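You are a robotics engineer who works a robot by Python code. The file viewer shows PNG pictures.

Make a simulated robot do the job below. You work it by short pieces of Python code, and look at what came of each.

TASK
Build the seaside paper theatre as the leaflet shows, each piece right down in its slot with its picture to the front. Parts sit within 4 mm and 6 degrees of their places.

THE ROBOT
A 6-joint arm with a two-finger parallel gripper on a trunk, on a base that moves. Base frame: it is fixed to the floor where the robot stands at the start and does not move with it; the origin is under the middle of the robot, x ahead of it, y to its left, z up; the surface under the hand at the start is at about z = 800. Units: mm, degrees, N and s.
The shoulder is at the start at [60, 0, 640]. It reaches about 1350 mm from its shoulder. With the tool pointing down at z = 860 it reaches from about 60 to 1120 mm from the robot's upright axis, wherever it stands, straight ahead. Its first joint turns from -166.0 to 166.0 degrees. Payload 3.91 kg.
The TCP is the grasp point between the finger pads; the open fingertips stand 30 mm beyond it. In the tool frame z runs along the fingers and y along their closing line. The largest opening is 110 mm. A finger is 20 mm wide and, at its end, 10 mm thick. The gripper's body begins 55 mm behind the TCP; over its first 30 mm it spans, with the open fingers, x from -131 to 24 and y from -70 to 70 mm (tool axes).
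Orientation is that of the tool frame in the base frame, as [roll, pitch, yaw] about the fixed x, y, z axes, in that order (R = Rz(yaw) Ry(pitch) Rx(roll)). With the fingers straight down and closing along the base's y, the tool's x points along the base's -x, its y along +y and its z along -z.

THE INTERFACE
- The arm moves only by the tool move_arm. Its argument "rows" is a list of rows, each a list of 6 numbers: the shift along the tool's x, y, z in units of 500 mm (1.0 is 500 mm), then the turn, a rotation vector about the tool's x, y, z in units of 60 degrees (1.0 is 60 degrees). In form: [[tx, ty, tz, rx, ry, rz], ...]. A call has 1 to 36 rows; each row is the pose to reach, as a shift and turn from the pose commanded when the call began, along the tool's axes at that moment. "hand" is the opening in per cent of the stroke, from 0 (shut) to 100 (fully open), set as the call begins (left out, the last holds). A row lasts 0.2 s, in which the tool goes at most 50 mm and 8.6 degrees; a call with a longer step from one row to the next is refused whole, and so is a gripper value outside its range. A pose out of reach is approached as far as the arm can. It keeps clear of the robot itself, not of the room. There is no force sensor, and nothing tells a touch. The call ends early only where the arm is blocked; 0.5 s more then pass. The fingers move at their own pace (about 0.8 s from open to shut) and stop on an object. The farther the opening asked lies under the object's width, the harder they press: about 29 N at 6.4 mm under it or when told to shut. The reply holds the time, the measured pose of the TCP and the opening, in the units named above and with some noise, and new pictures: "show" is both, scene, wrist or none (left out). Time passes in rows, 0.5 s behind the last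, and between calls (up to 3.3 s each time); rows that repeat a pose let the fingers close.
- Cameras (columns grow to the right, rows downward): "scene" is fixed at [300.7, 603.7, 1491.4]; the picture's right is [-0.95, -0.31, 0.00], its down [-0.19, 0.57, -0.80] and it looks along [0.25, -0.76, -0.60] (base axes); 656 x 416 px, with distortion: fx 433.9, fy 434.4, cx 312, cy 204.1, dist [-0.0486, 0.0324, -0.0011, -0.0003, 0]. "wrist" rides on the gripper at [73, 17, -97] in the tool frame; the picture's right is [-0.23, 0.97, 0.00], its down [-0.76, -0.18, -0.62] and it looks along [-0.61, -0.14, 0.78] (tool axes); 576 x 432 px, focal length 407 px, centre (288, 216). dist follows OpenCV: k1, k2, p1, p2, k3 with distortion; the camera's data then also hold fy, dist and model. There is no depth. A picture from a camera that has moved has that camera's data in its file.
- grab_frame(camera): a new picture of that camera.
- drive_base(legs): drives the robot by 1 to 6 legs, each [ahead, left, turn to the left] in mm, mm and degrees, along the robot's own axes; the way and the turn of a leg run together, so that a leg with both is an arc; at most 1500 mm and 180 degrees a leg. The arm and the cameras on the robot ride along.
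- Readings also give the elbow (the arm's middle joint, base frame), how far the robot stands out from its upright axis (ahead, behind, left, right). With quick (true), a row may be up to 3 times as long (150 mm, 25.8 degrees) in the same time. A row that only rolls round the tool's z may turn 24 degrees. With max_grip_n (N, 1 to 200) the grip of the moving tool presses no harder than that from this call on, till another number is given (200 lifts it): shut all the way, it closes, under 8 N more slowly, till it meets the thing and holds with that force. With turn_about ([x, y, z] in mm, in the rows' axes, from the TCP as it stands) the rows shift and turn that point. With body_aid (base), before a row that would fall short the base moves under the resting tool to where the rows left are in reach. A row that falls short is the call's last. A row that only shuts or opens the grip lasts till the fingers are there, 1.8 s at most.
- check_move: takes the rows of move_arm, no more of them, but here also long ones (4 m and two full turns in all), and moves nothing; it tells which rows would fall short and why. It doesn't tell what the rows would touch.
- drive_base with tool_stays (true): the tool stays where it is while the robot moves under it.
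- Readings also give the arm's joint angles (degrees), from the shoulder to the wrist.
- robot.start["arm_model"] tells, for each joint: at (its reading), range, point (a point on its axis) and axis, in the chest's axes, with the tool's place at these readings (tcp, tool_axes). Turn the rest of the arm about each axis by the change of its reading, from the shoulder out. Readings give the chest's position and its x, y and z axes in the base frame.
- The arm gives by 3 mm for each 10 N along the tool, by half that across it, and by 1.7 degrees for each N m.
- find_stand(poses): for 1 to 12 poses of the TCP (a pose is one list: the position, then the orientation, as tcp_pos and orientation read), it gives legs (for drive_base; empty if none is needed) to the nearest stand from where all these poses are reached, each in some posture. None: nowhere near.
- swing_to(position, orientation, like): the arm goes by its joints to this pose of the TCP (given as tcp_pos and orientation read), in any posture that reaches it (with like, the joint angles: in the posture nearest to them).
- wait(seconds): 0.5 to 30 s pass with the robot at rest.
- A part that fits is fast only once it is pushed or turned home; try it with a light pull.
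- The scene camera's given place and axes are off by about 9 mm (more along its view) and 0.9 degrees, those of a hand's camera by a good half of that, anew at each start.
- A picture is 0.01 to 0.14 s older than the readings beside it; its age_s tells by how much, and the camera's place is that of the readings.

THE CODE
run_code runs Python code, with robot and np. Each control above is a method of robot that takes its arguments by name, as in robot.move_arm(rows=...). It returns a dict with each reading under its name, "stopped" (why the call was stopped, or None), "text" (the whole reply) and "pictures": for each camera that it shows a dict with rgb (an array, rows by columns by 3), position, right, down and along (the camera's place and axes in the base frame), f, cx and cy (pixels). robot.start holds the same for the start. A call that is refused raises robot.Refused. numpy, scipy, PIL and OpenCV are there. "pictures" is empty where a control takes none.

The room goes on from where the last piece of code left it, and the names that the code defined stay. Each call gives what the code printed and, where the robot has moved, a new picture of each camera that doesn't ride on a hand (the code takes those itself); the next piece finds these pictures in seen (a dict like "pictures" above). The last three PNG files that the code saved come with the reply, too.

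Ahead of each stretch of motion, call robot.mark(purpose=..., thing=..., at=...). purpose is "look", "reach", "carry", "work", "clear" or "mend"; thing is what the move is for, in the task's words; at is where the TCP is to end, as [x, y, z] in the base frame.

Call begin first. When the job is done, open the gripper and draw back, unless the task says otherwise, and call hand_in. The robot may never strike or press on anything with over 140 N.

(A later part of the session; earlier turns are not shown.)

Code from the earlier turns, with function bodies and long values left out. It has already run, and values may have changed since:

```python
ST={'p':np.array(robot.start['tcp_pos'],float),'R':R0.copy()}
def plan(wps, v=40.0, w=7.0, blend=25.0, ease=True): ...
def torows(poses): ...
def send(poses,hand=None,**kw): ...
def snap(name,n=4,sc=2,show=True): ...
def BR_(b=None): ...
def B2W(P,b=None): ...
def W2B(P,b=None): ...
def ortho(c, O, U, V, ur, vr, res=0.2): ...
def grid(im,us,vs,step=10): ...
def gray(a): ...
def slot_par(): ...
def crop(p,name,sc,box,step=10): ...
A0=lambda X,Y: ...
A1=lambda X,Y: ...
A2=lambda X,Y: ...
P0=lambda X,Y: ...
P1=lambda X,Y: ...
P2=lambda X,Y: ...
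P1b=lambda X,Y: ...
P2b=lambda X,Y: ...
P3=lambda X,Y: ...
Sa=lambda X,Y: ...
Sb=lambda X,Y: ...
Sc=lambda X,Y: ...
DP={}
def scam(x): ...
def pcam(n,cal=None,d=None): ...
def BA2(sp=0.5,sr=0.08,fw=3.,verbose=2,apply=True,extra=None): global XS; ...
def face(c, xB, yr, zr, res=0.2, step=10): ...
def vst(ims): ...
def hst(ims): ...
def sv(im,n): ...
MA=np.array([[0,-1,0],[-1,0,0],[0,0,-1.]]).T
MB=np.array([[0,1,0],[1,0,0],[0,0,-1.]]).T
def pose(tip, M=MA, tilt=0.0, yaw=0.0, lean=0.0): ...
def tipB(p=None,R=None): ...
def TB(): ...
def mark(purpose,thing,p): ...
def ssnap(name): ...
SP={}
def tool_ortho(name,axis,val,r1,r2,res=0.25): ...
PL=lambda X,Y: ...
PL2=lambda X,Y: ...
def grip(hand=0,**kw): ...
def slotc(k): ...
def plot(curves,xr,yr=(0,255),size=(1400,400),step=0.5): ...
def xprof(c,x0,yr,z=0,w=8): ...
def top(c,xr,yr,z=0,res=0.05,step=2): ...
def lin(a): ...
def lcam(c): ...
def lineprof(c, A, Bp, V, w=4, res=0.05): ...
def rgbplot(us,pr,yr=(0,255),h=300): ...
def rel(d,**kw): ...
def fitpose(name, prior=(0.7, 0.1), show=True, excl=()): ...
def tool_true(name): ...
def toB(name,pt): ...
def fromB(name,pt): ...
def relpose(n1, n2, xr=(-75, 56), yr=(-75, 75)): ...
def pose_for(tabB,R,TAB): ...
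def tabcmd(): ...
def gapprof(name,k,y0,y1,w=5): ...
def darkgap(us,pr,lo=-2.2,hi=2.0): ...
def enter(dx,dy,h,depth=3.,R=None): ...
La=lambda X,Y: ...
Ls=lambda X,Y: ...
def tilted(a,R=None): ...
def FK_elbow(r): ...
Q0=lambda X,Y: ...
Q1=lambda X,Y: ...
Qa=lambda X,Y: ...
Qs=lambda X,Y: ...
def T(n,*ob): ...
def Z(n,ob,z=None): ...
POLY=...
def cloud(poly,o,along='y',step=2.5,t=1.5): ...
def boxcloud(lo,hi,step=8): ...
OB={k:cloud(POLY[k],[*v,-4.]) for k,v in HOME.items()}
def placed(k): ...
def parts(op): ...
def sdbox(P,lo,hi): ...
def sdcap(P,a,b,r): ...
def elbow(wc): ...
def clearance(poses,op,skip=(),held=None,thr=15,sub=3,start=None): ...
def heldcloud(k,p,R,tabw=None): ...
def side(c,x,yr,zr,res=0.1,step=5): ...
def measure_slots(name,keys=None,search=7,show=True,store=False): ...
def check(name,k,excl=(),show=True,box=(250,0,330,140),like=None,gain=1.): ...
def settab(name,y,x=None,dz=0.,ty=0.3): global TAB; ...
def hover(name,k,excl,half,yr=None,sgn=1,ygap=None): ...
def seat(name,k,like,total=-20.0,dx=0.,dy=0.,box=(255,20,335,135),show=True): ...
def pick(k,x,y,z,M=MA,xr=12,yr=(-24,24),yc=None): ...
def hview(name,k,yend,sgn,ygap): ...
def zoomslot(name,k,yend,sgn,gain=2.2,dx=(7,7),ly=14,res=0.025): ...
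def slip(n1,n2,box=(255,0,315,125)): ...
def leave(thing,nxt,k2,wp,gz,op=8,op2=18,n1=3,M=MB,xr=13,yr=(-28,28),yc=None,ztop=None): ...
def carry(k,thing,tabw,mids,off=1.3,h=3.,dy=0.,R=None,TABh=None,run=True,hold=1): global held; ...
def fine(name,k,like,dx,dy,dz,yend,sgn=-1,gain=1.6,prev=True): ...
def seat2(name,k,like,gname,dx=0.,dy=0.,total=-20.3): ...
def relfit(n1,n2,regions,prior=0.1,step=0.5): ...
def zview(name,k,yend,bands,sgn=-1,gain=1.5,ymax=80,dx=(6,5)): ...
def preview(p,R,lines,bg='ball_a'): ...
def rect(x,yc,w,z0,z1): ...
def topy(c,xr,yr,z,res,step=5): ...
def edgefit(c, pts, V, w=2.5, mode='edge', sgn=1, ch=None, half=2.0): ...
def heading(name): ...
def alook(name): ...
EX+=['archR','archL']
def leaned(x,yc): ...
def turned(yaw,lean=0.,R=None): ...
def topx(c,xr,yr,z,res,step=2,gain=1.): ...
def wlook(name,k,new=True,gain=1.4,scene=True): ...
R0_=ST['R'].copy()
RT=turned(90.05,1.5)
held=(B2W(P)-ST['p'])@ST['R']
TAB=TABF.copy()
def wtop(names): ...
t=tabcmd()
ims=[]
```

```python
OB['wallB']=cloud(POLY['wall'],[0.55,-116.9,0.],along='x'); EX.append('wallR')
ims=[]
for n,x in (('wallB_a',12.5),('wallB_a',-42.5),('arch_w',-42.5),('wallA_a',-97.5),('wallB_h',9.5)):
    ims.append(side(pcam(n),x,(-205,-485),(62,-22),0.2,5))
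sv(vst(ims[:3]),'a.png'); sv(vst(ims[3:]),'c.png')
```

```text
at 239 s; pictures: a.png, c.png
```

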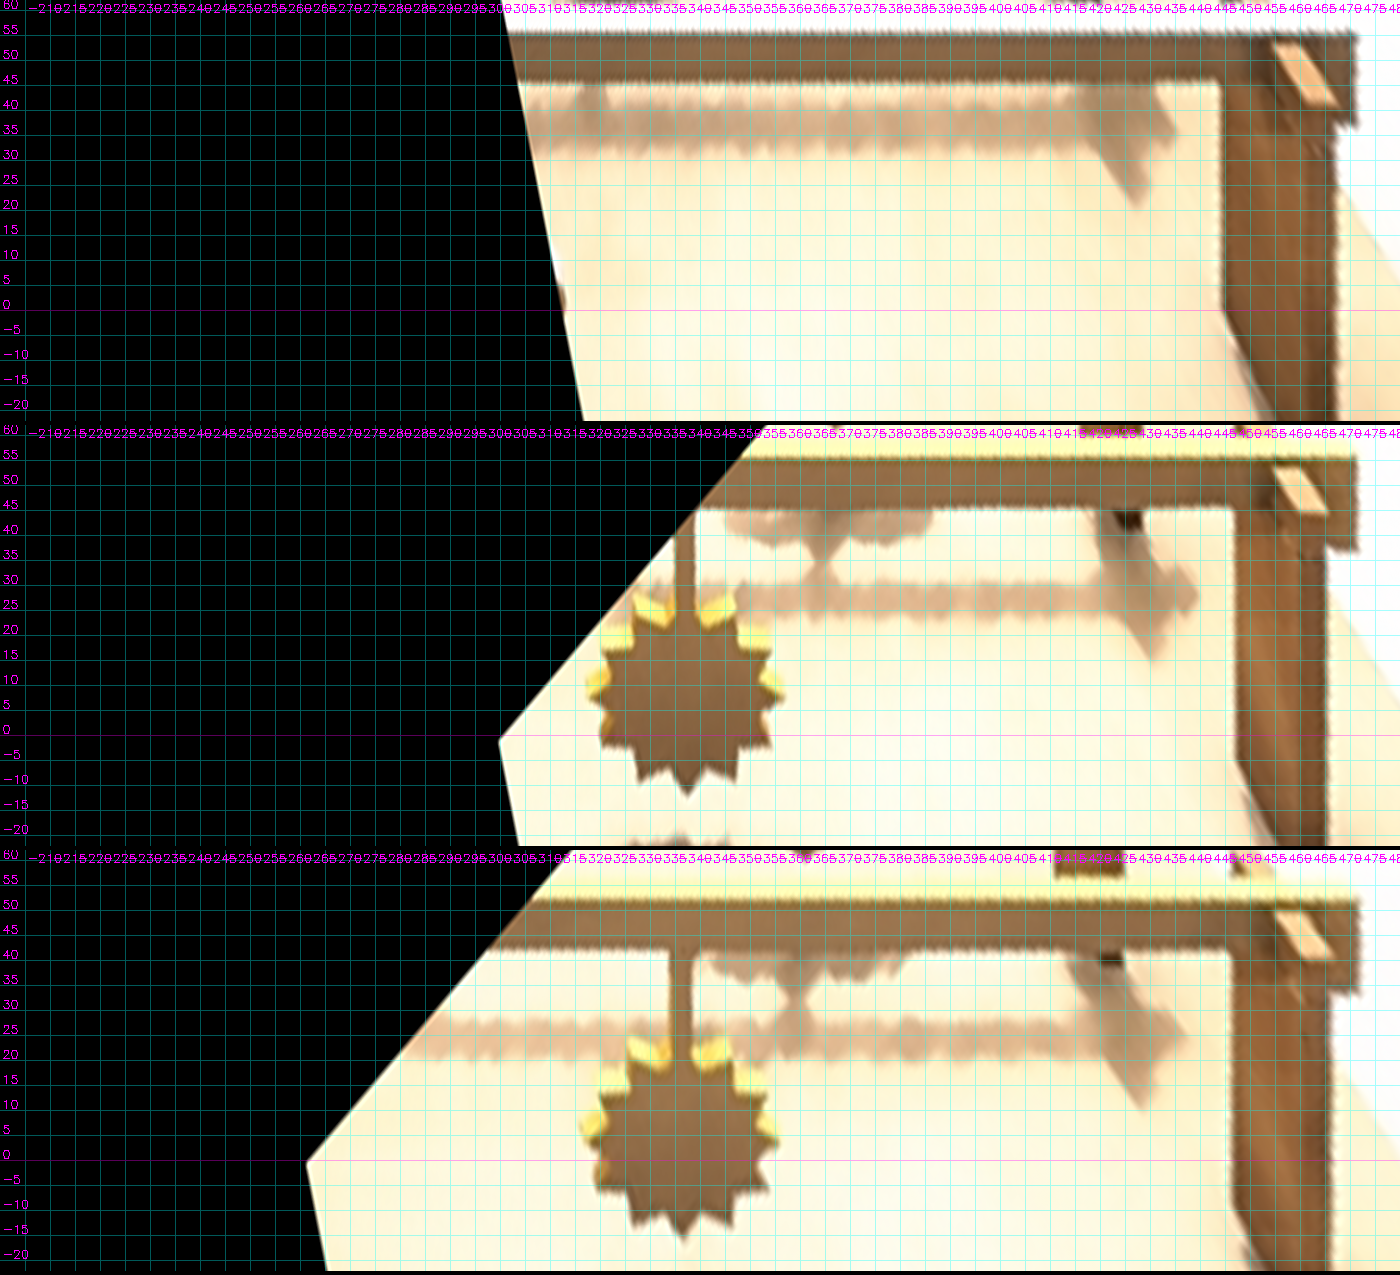

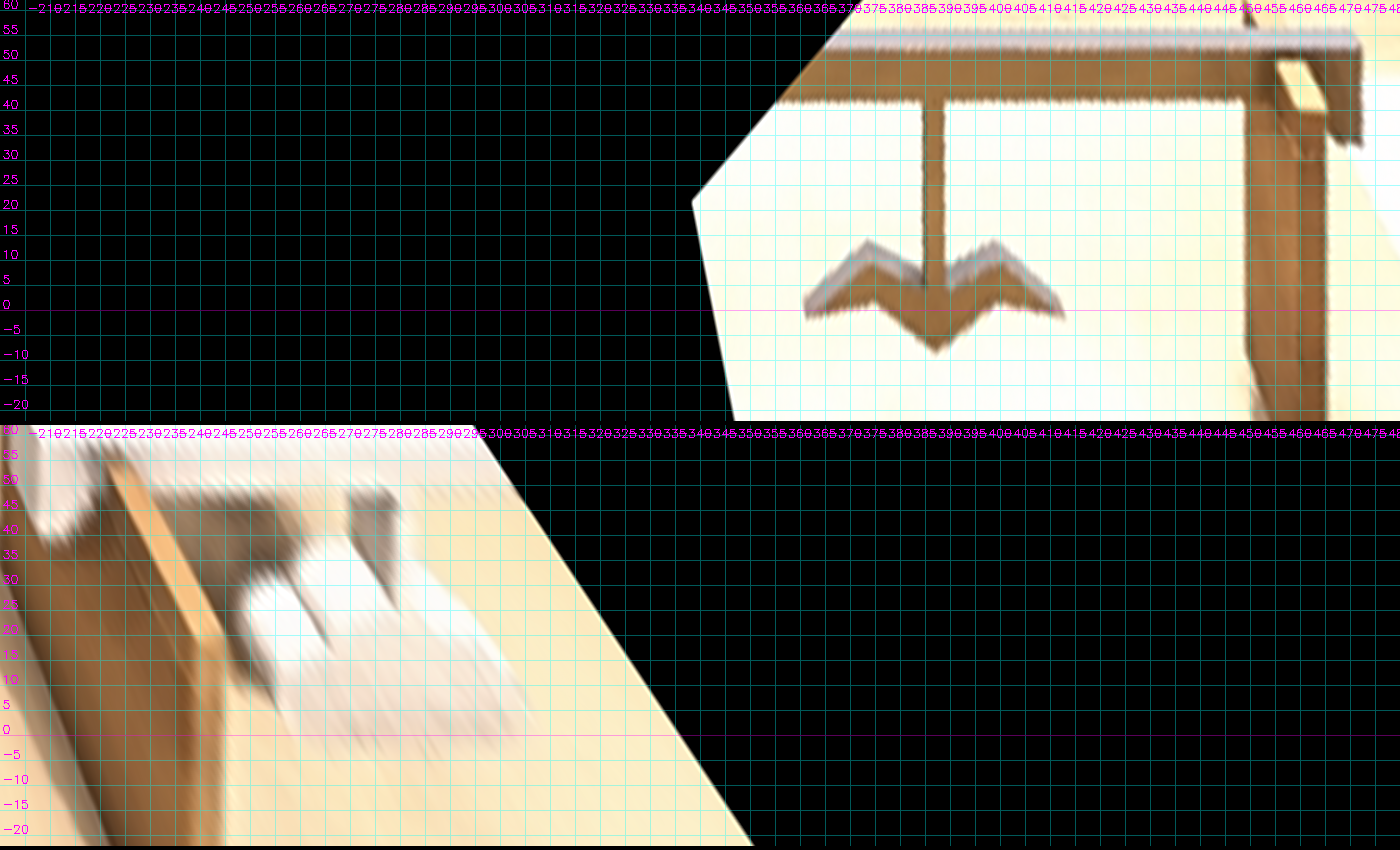

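```python
t=tipB()
wp=[(*pose([t[0],t[1],186],MB,yaw=90.05),20),pose([16,-165,196],MB,yaw=102),pose([-40,-395,105],MB,yaw=176),(*pose([-44.2,-423,66],MA),18)]
ps_=plan(wp,w=7.5); n1=4; d=clearance(ps_[:n1],8.8,thr=12); d2=clearance(ps_[n1:],20,thr=25,start=ps_[n1-1])
txt=robot.check_move(rows=torows(ps_))['text']; print(txt)
assert min(d,d2)>0.8 and 'every row' in txt
mark('clear','side wall',wp[0][0]); grip(8); send(ps_[:n1])
mark('reach','sun bar',pose([-44.2,-423,37],MA)[0]); send(ps_[n1:],hand=18)
snap('sun_a',n=6,sc=2); c=pcam('sun_a'); ssnap('sun_a')
sv(hst([top(c,(-31,-57),(-480,-420),53,0.07),side(c,-45.7,(-420,-485),(62,20),0.08,5)]),'c.png'); print(W2B(c['position']))
```

```text
clear: wallB/fing+ 3@1, wallB/tip+ 3@2, wallB/fing- 3@1, wallB/tip- 3@1  rows 4
  clear: sun/tip- 13@15, sun/tip+ 13@15, wallB/tip+ 23@1  rows 15
every row is in reach
t 239.1 cmd [ 531.83 -332.93  996.06] err [-2.33  0.93 -0.26] rot [-0.17, 0.41, -0.09] open 8.9 J [35.3, -2.1, 0.0, 100.2, -0.2, 82.0, -31.6] stop None
t 240.6 cmd [ 527.   -352.08 1048.73] err [-2.2  -0.82  1.27] rot [0.1, 0.2, -0.13] open 8.9 J [37.2, -1.4, 0.0, 93.8, -0.1, 87.6, -38.1] stop None
t 244.1 cmd [ 442.9  -633.62  924.67] err [-2.8   0.82  0.83] rot [0.21, 0.19, -0.14] open 20.1 J [59.1, 14.2, 0.0, 87.8, 0.0, 78.0, -145.2] stop None
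[ -62.24 -498.11  202.43]
at 244 s; pictures: scene, sun_a.png, c.png
```

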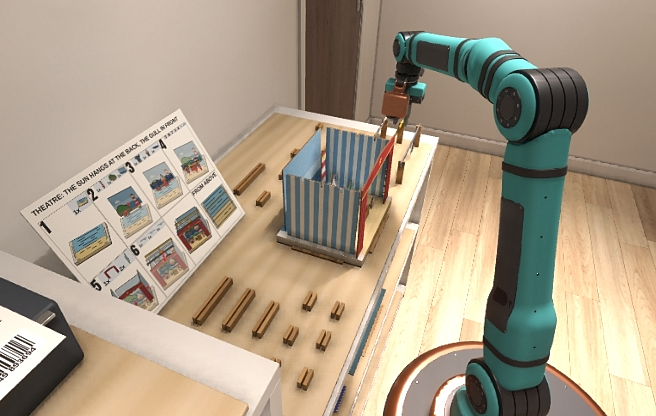

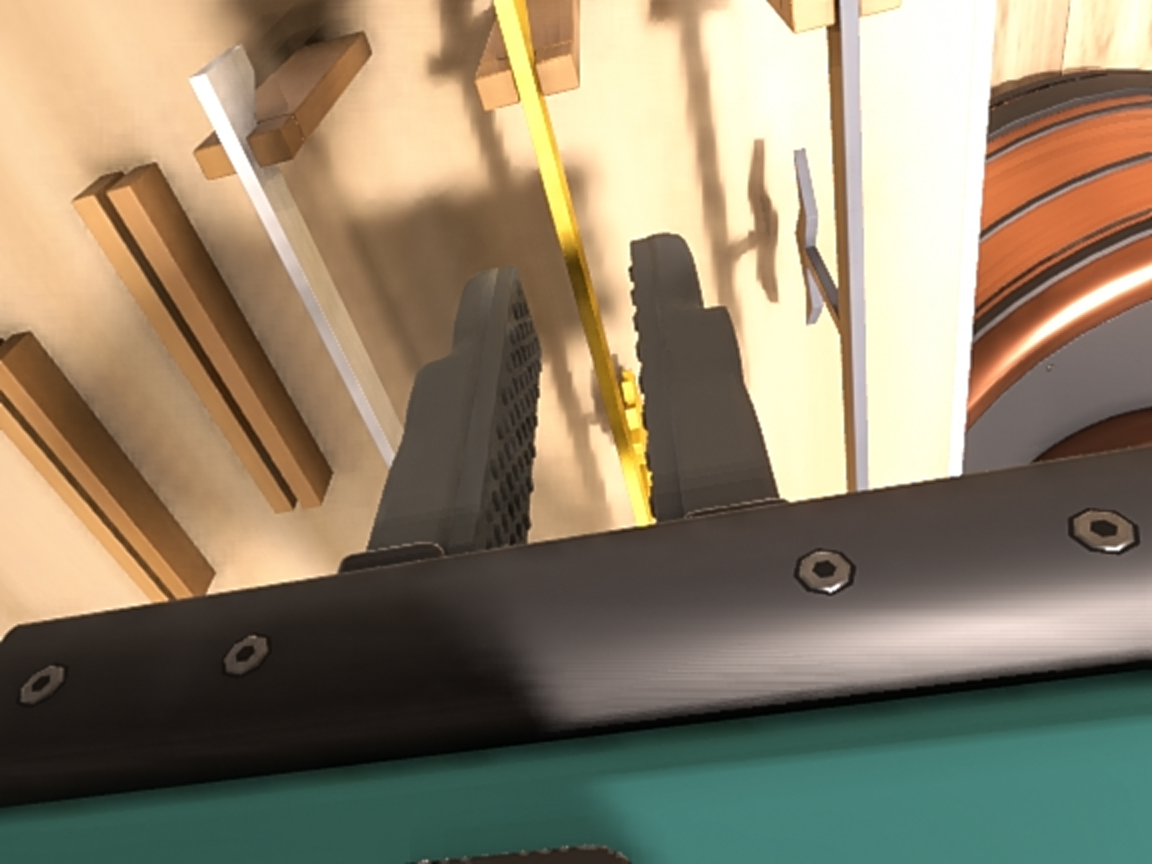

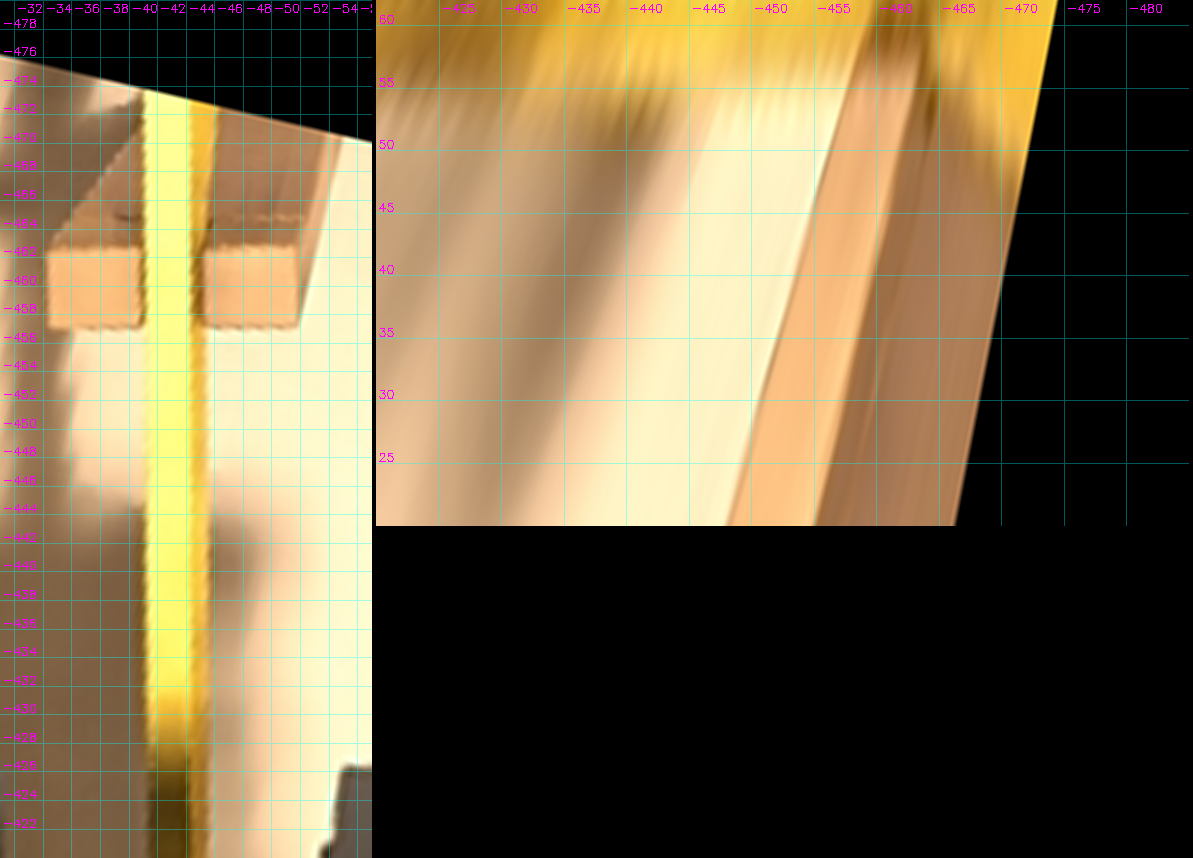

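```python
sv(hst([top(c,(22,0),(-482,-440),54,0.06),side(c,10.6,(-440,-485),(62,20),0.06,2)]),'c.png')
s_=SP['sun_a']
ims=[]
for n,x in (('arch_h',-42.8),):
    pass
sv(crop(s_,None,12,(370,110,430,190)),'a.png')
```

```text
at 244 s; pictures: c.png, a.png
```

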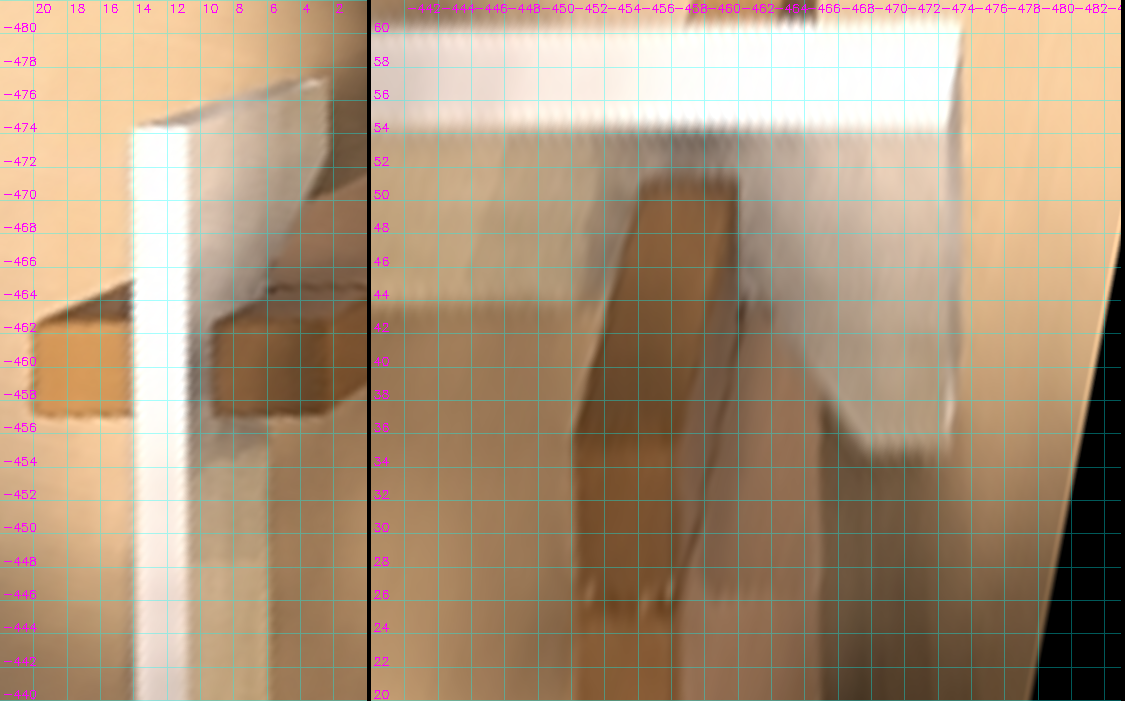

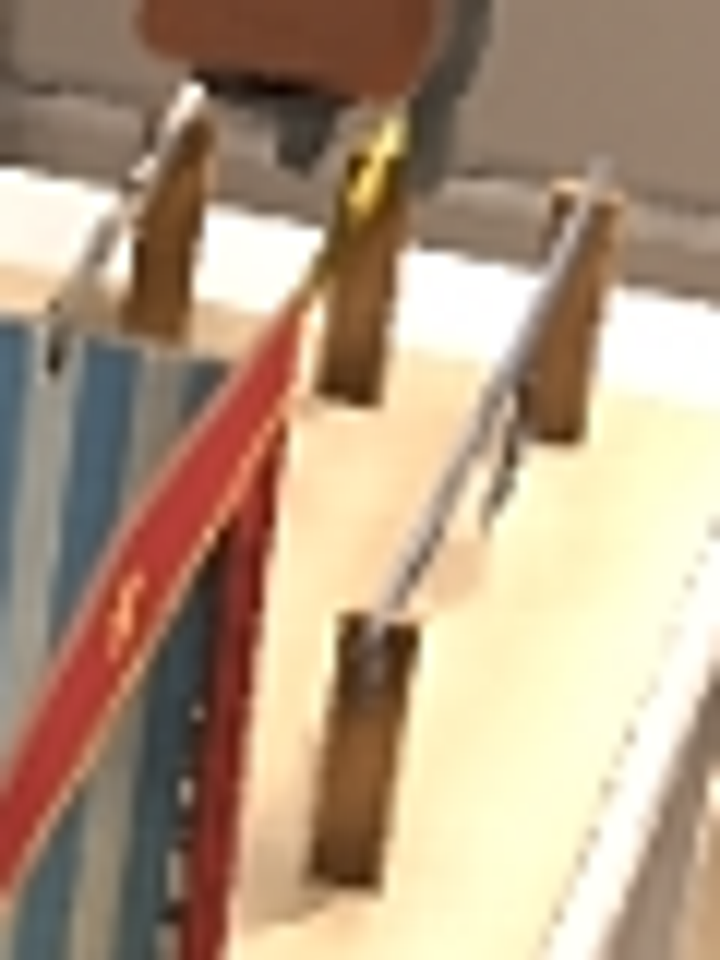

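```python
ps_=plan([pose([-42.8,-428,38],MA)],v=22); d=clearance(ps_,20,thr=20,skip=('sun',)); assert d>2
send(ps_); grip(0)
snap('sun_g',n=6,sc=2); c=pcam('sun_g')
sv(hst([top(c,(-30,-56),(-484,-430),54.3,0.06)]),'c.png'); print(W2B(c['position']))
```

```text
clear: postsun/tip+ 19@3, postsun/tip- 19@3  rows 3
t 245.1 cmd [ 443.97 -638.7   896.67] err [-3.67 -0.5   1.03] rot [0.11, 0.09, -0.14] open 20.1 J [59.2, 15.1, 0.0, 89.6, 0.0, 75.3, -145.3] stop None
t 246.0 cmd [ 443.97 -638.7   896.67] err [-3.57 -0.4   0.93] rot [0.01, 0.1, -0.04] open 1.9 J [59.2, 15.0, 0.0, 89.7, -0.1, 75.1, -145.4] stop None
[ -60.84 -503.11  174.43]
at 246 s; pictures: scene, sun_g.png, c.png
```

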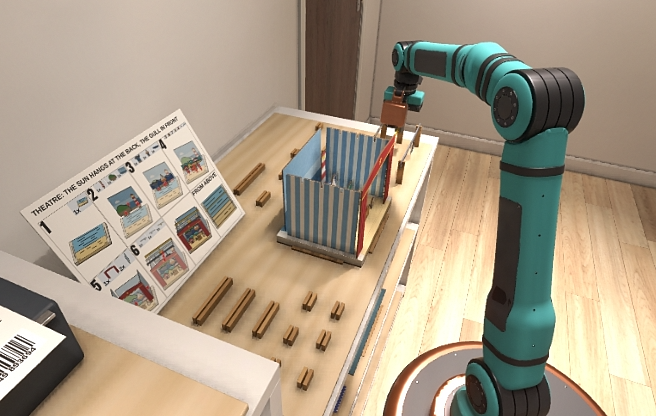

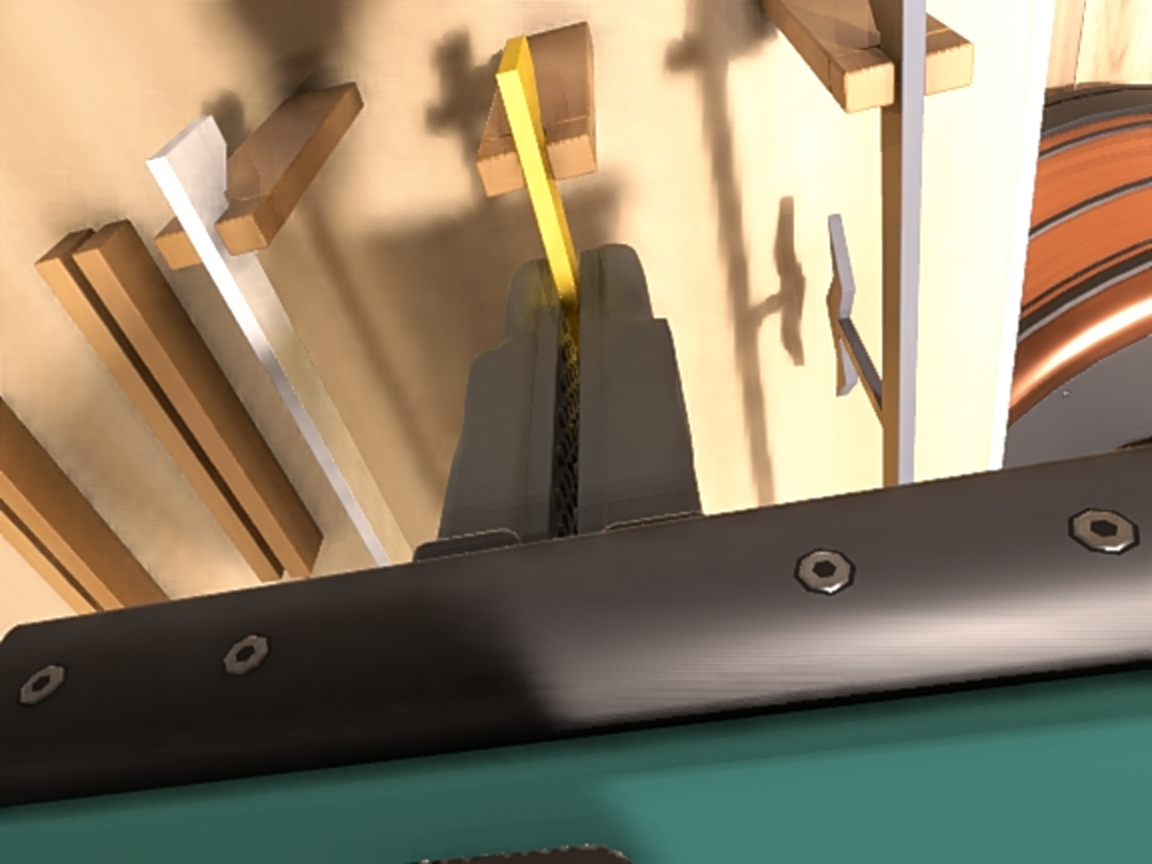

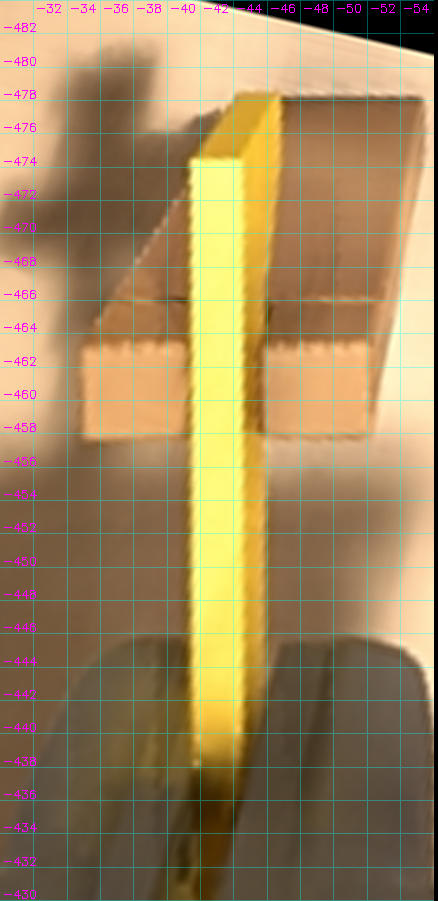

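```python
BARP=[(-130,-9),(-124.5,-9),(-118.5,0),(118.5,0),(124.5,-9),(130,-9),(130,10),(-130,10)]
FIG={'sun':[(6,0),(6,-20),(-12,-27),(-12,-48),(8,-58),(28,-48),(28,-27),(10,-20),(10,0)],
     'cloud':[(58,0),(58,-20),(25,-28),(25,-55),(100,-55),(100,-28),(72,-20),(72,0)],
     'gull':[(-44,0),(-44,-32),(-68,-32),(-68,-52),(-15,-52),(-15,-32),(-39,-32),(-39,0)]}
def barcloud(k,o): return np.vstack([cloud(BARP,o),cloud(FIG[k],o)])
def carrybar(k,x0,yc,xn,h=172.5):
    global TAB,held,R0_
    R0_=ST['R'].copy(); TAB=fromB(k+'_g',[x0,yc,44.2]); print('TAB',TAB)
    held=(B2W(barcloud(k,[x0,yc,44.2]))-ST['p'])@ST['R']; t=tabcmd(); f=lambda a:x0+(xn-x0)*a
    ytop={'sun':(-175,-85),'cloud':(-240,-125),'gull':(-125,-35)}[k]
    wp=[(*pose_for(t+[0,0,22],R0_,TAB),16),(*pose_for([f(0.03),yc+12,125],R0_,TAB),32)]
    if k!='cloud': wp.append(pose_for([f(0.45),-272,203],R0_,TAB))
    wp+=[pose_for([f(0.85),ytop[0],243],R0_,TAB),pose_for([xn,ytop[1],243],R0_,TAB),(*pose_for([xn,-3,194],R0_,TAB),28),(*pose_for([xn,0,h+6],R0_,TAB),10),(*pose_for([xn,0,h],R0_,TAB),3)]
    ps_=plan(wp); d=clearance(ps_,3,skip=(k,'post'+k,'table'),held=held,thr=25); d0=clearance(ps_[:-5],3,skip=(k,'post'+k,'table'),held=held,thr=25)
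    txt=robot.check_move(rows=torows(ps_))['text']; print(txt,len(ps_)); assert d>1 and d0>8 and 'every row' in txt
    mark('carry',k+' bar',pose_for([xn,0,157.5],R0_,TAB)[0]); send(ps_)
def blook(name,xn):
    snap(name,n=6,show=False); DP[name]=np.zeros(6); s_=ssnap(name); c=pcam(name); print('cam',W2B(c['position']),'bar cmd',tabcmd())
    im,us,vs=ortho(s_,B2W([0,118.4,0]),BR_()[:,0],[0,0,1.],(xn+18,xn-18),(200,140),0.08)
    sv(hst([top(c,(xn+13,xn-13),(-140,-98),169,0.05,1)*1.15,crop(name,None,6,(225,0,305,135)),grid(im*1.2,us,vs,2)]),'c.png')
carrybar('sun',-43.0,-344.5,44.55)
blook('sun_h',44.55)
```

```text
TAB [-83.5   0.2  23.8]
  clear: wallB/held 2@20, wallA/held 2@20, wallB/tip+ 21@18, wallB/tip- 21@18  rows 20
  clear: wallB/held 16@11, wallA/held 24@15  rows 15
every row is in reach 20
t 250.3 cmd [ 553.95 -300.69 1024.97] err [-2.75  0.69  0.93] rot [-0.09, 0.11, -0.04] open 1.9 J [31.5, -2.1, 0.0, 97.1, -0.1, 84.9, -117.6] stop None
cam [  26.71 -158.61  302.73] bar cmd [ 44.55  -0.   172.5 ]
at 250 s; pictures: scene, c.png
```

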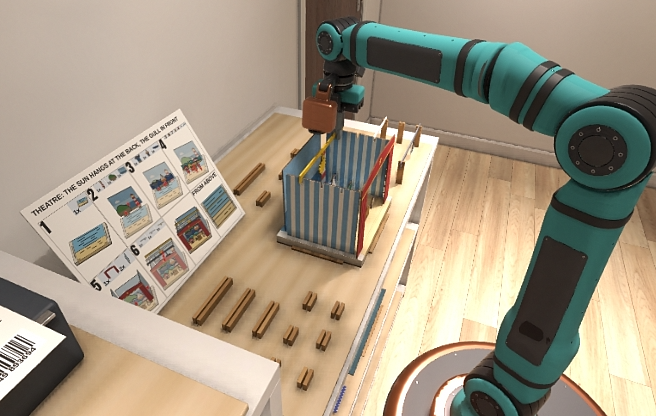

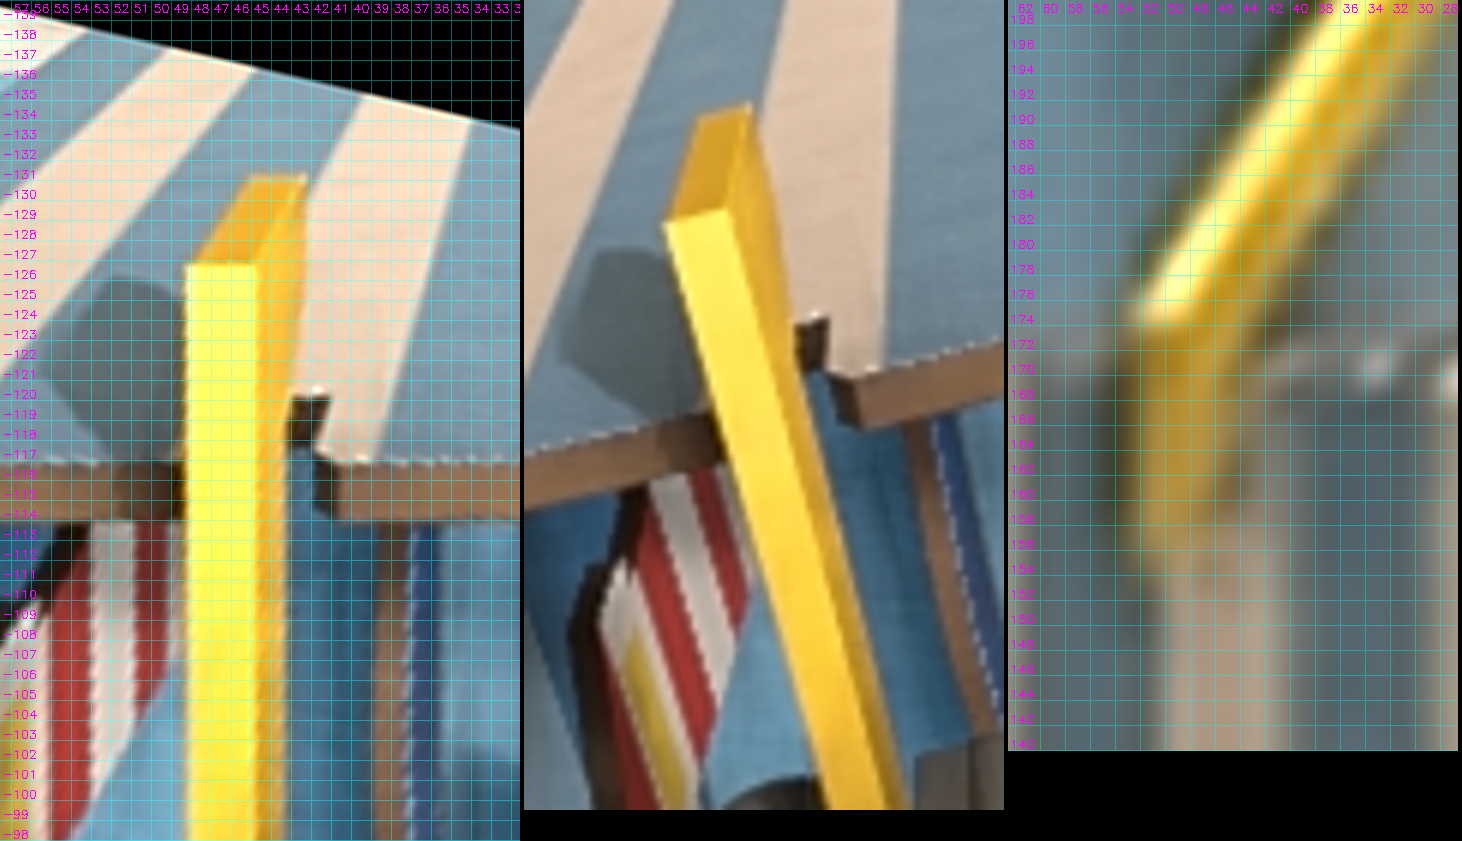

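```python
t=tabcmd(); R=turned(-0.2)
send([pose_for([t[0]+0.05,t[1]+0.9*f,z],R,TAB) for f,z in ((0.7,171.5),(1,169.5),(1,167),(1,163.5),(1,160),(1,157.3),(1,155.8))])
blook('sun_h2',44.55)
```

```text
t 252.0 cmd [ 553.77 -299.77 1008.27] err [-2.07  2.27  3.23] rot [0.11, 0.09, 0.16] open 1.9 J [31.3, -2.2, 0.0, 98.6, 0.1, 83.5, -117.6] stop None
cam [  26.21 -157.65  286.03] bar cmd [ 44.6   0.9 155.8]
at 252 s; pictures: scene, c.png
```

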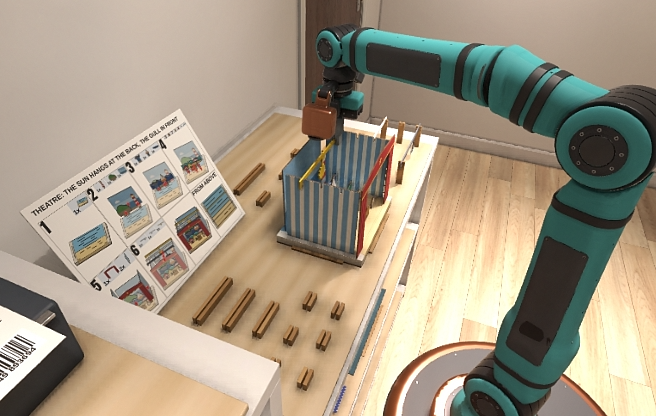

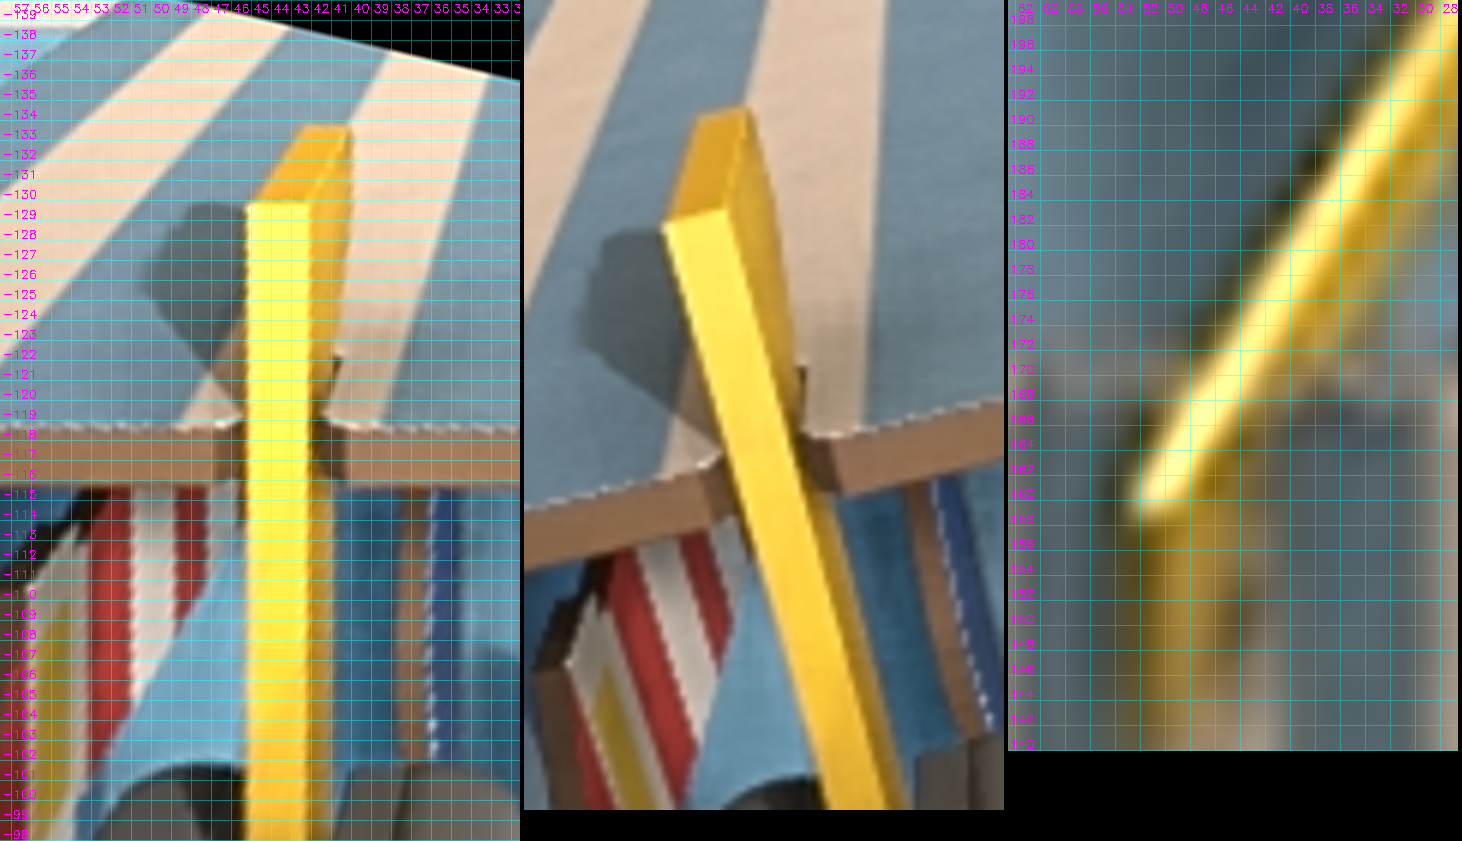

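```python
def nextbar(k,xn,k2,x2):
    OB[k]=barcloud(k,[xn,0,157.5]); t=tipB(); R=ST['R'].copy()
    wp=[(ST['p']+[0,0,34],R,16),pose([t[0]+(x2-t[0])*0.12,-150,196],MA),pose([x2+(t[0]-x2)*0.05,-400,100],MA),(*pose([x2,-428,66],MA),18)]
    ps_=plan(wp,w=7.5); n1=3; d=clearance(ps_[:n1],8.8,thr=12); d2=clearance(ps_[n1:],20,thr=25,start=ps_[n1-1])
    txt=robot.check_move(rows=torows(ps_))['text']; print(txt)
    assert d>0.8 and d2>5 and 'every row' in txt
    mark('clear',k+' bar',wp[0][0]); grip(8); send(ps_[:n1])
    mark('reach',k2+' bar',pose([x2,-428,38],MA)[0]); send(ps_[n1:],hand=18)
    snap(k2+'_a',n=6,show=False); c=pcam(k2+'_a'); s_=ssnap(k2+'_a'); x=round(x2)
    sv(hst([top(c,(x+13,x-13),(-480,-425),54.3,0.07),crop(s_,None,7,(275,105,405,215))]),'c.png')
OB['cloud']=barcloud('cloud',[12.3,-344.5,44.2]); OB['gull']=barcloud('gull',[-97.8,-344.5,44.2])
nextbar('sun',44.55,'cloud',12.2)
```

```text
clear: sun/tip- 3@1, sun/tip+ 3@1, sun/fing- 6@1, sun/fing+ 7@1  rows 3
  clear: cloud/tip- 14@12, cloud/tip+ 14@12, wallB/tip- 18@1, wallB/tip+ 18@1, sun/tip- 19@1, sun/tip+ 20@1, postcloud/tip+ 23@12, postcloud/tip- 23@12  rows 12
every row is in reach
t 252.5 cmd [ 553.77 -299.77 1008.27] err [-0.67  0.87  1.13] rot [0.31, 0.08, 0.06] open 9.8 J [31.4, -2.2, 0.0, 98.9, 0.1, 83.3, -117.6] stop None
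t 253.7 cmd [ 553.55 -301.52 1042.6 ] err [-1.95  1.62  0.8 ] rot [0.21, 0.09, 0.06] open 9.8 J [31.5, -2.2, 0.0, 95.3, 0.1, 86.9, -117.7] stop None
t 256.6 cmd [ 498.85 -642.31  924.67] err [-2.55 -0.29  1.83] rot [0.01, 0.1, -0.04] open 20.0 J [55.9, 17.8, 0.0, 82.8, -0.1, 79.1, -142.0] stop None
at 257 s; pictures: scene, c.png
```

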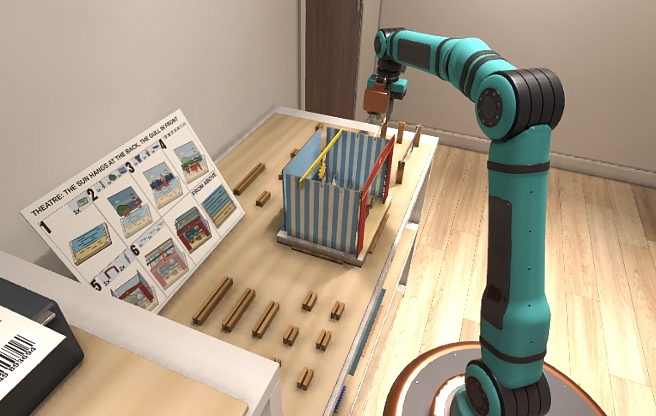

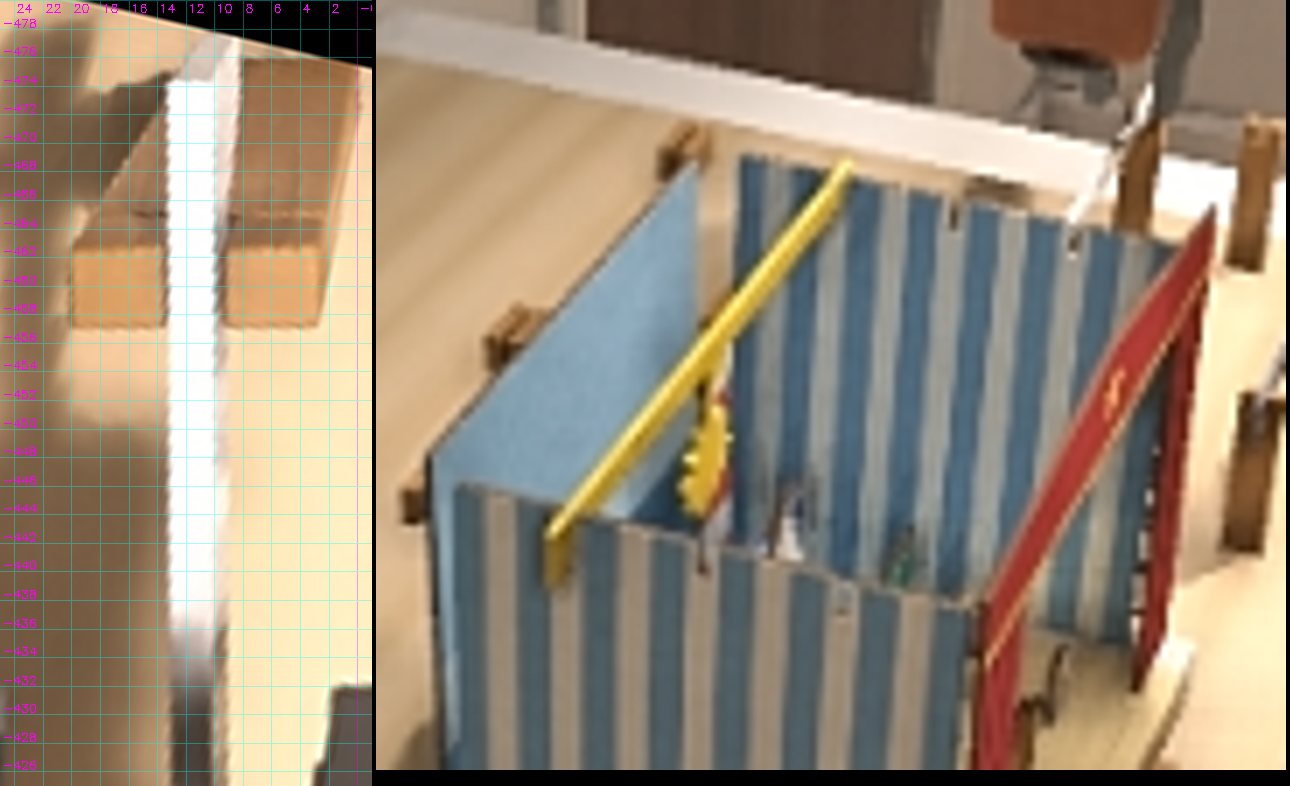

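```python
def pickbar(k,x):
    ps_=plan([pose([x,-428,38],MA)],v=22); d=clearance(ps_,20,thr=20,skip=(k,)); assert d>2
    send(ps_); grip(0)
    snap(k+'_g',n=6,show=False); c=pcam(k+'_g'); xr=round(x)
    sv(hst([top(c,(xr+13,xr-13),(-484,-430),54.3,0.06),crop(k+'_g',None,2,(0,0,576,290))]),'c.png')
pickbar('cloud',11.6)
```

```text
clear: postcloud/tip+ 19@3, postcloud/tip- 19@3  rows 3
t 258.0 cmd [ 498.25 -642.27  896.67] err [-2.45 -0.23  1.53] rot [0.01, 0.1, -0.04] open 20.0 J [55.9, 18.2, 0.0, 85.2, -0.1, 76.4, -142.1] stop None
t 258.5 cmd [ 498.25 -642.27  896.67] err [-2.75 -0.53  1.83] rot [0.11, 0.09, -0.04] open 1.9 J [55.9, 18.2, 0.0, 85.2, -0.1, 76.5, -142.1] stop None
at 259 s; pictures: scene, c.png
```

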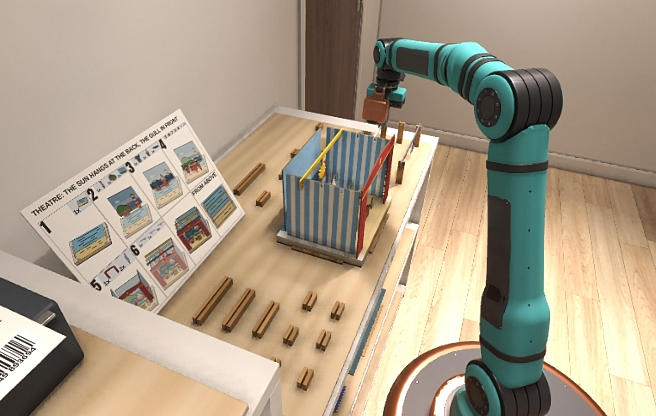

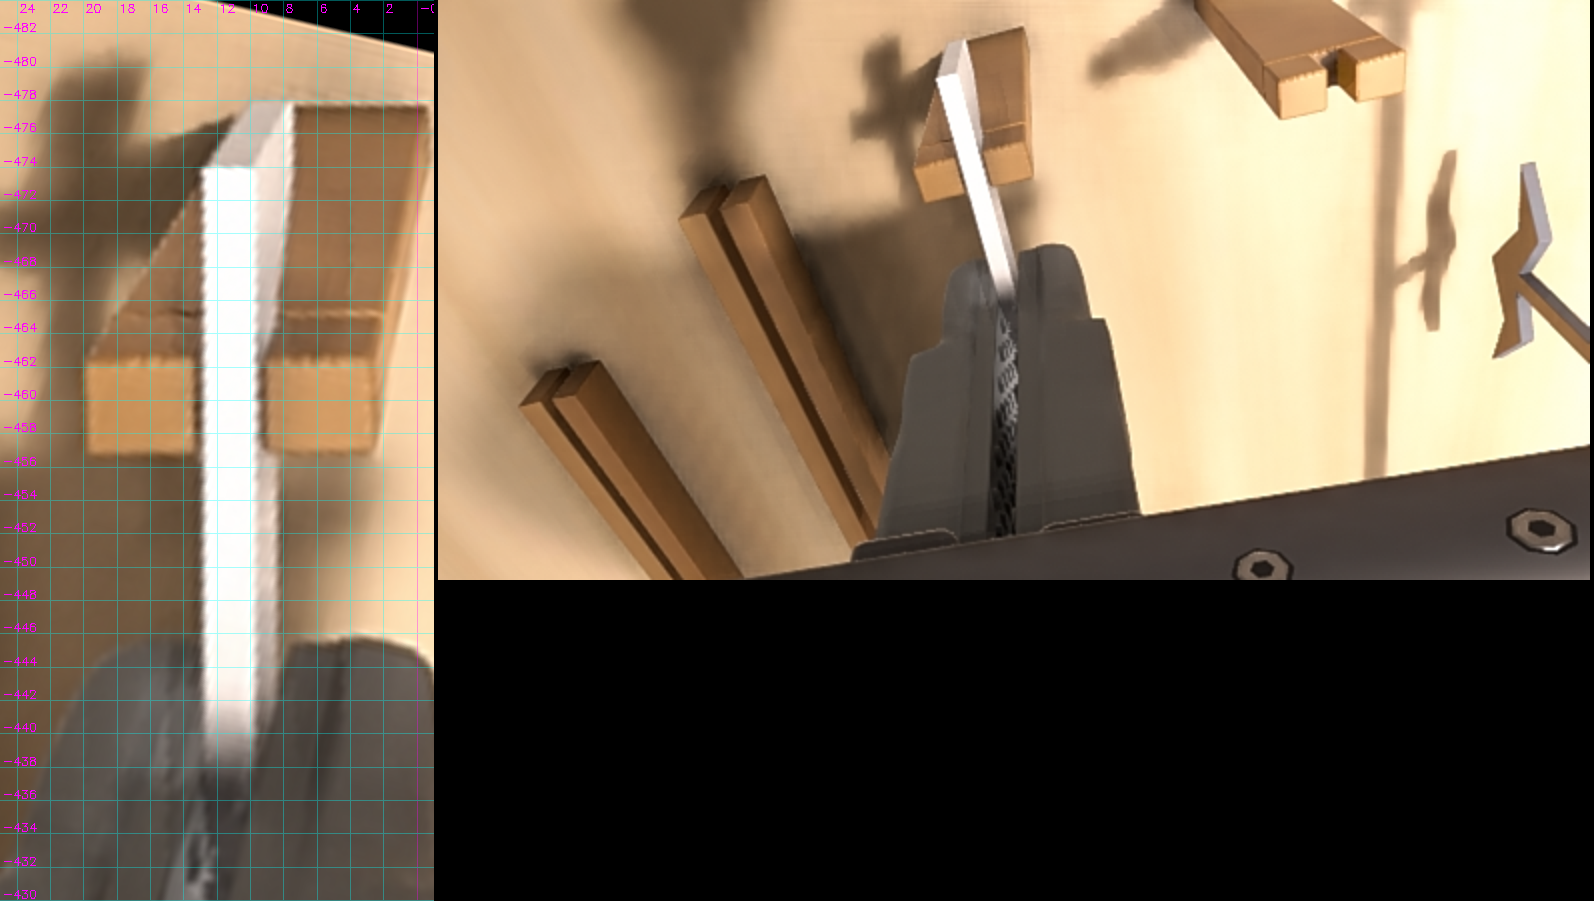

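```python
carrybar('cloud',11.35,-344.3,0.55)
blook('cloud_h',0.55)
```

```text
TAB [-83.7    0.25  23.8 ]
  clear: wallB/held 2@20, wallA/held 2@20, wallB/tip- 21@18, wallB/tip+ 21@18  rows 20
  clear: wallB/held 18@11, wallA/held 23@15, wallB/tip- 24@15, wallB/tip+ 24@15  rows 15
every row is in reach 20
t 263.1 cmd [ 510.08 -298.   1024.97] err [-2.78  1.5   1.13] rot [0.01, 0.1, -0.04] open 1.9 J [33.5, -5.9, 0.0, 100.9, -0.1, 84.9, -119.7] stop None
cam [ -17.24 -158.81  302.73] bar cmd [  0.55   0.   172.5 ]
at 263 s; pictures: scene, c.png
```

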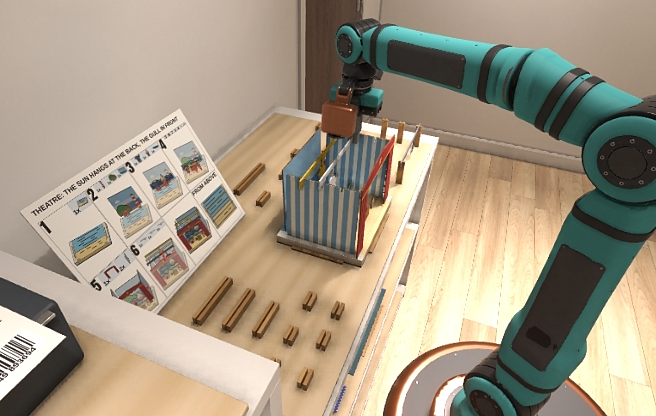

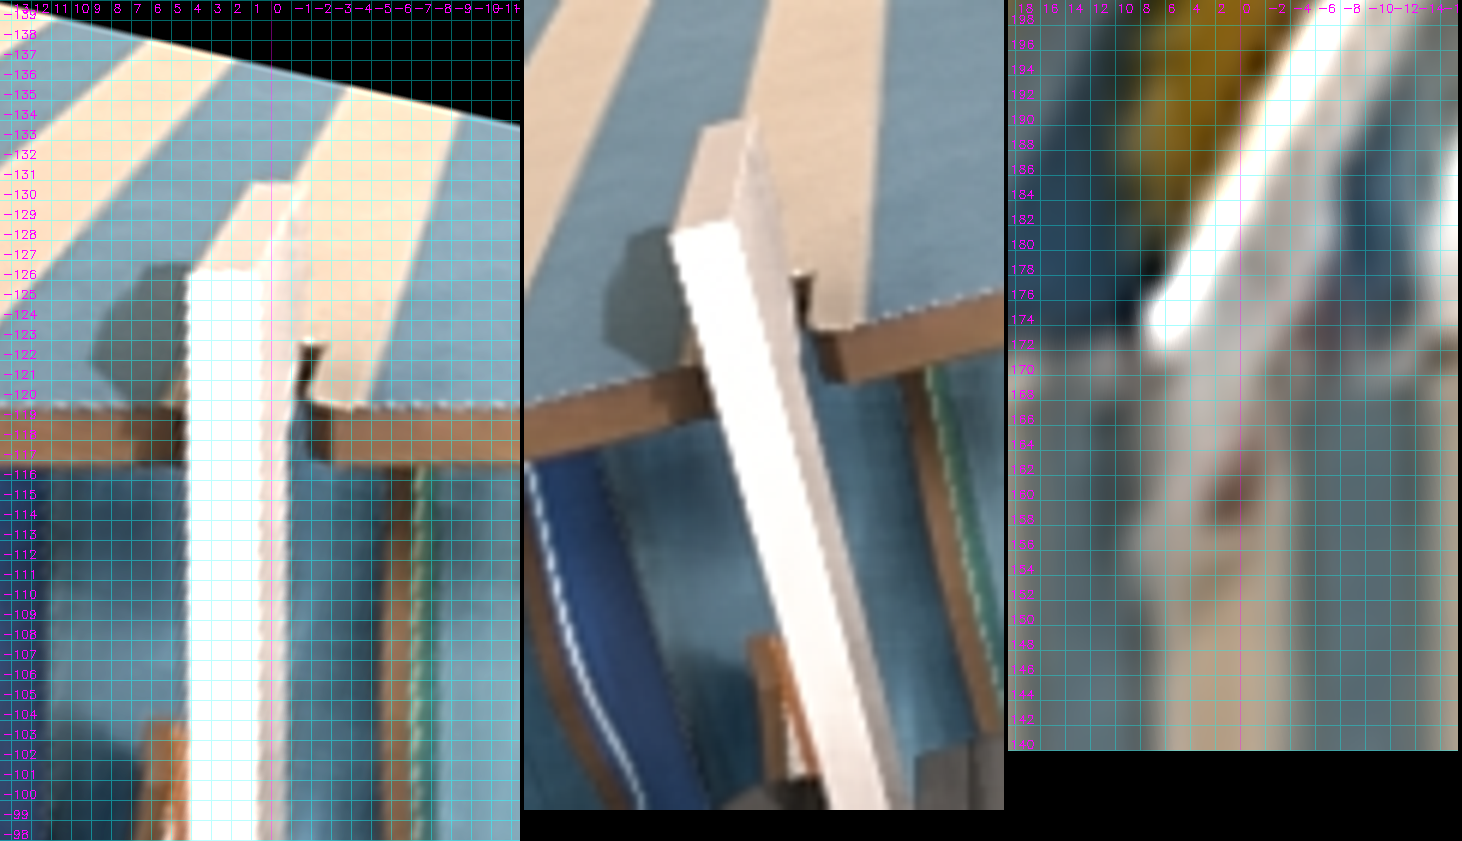

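```python
t=tabcmd(); R=ST['R']
send([pose_for([t[0]-0.1,t[1]-0.8*f,z],R,TAB) for f,z in ((0.7,171.5),(1,169.5),(1,167),(1,163.5),(1,160),(1,157.3),(1,155.8))])
blook('cloud_h2',0.55)
```

```text
t 264.7 cmd [ 509.93 -298.79 1008.27] err [-1.53  0.69  3.13] rot [0.11, 0.09, -0.04] open 1.9 J [33.8, -5.8, 0.0, 102.2, -0.1, 83.5, -120.0] stop None
cam [ -17.34 -159.61  286.03] bar cmd [  0.45  -0.8  155.8 ]
at 265 s; pictures: scene, c.png
```

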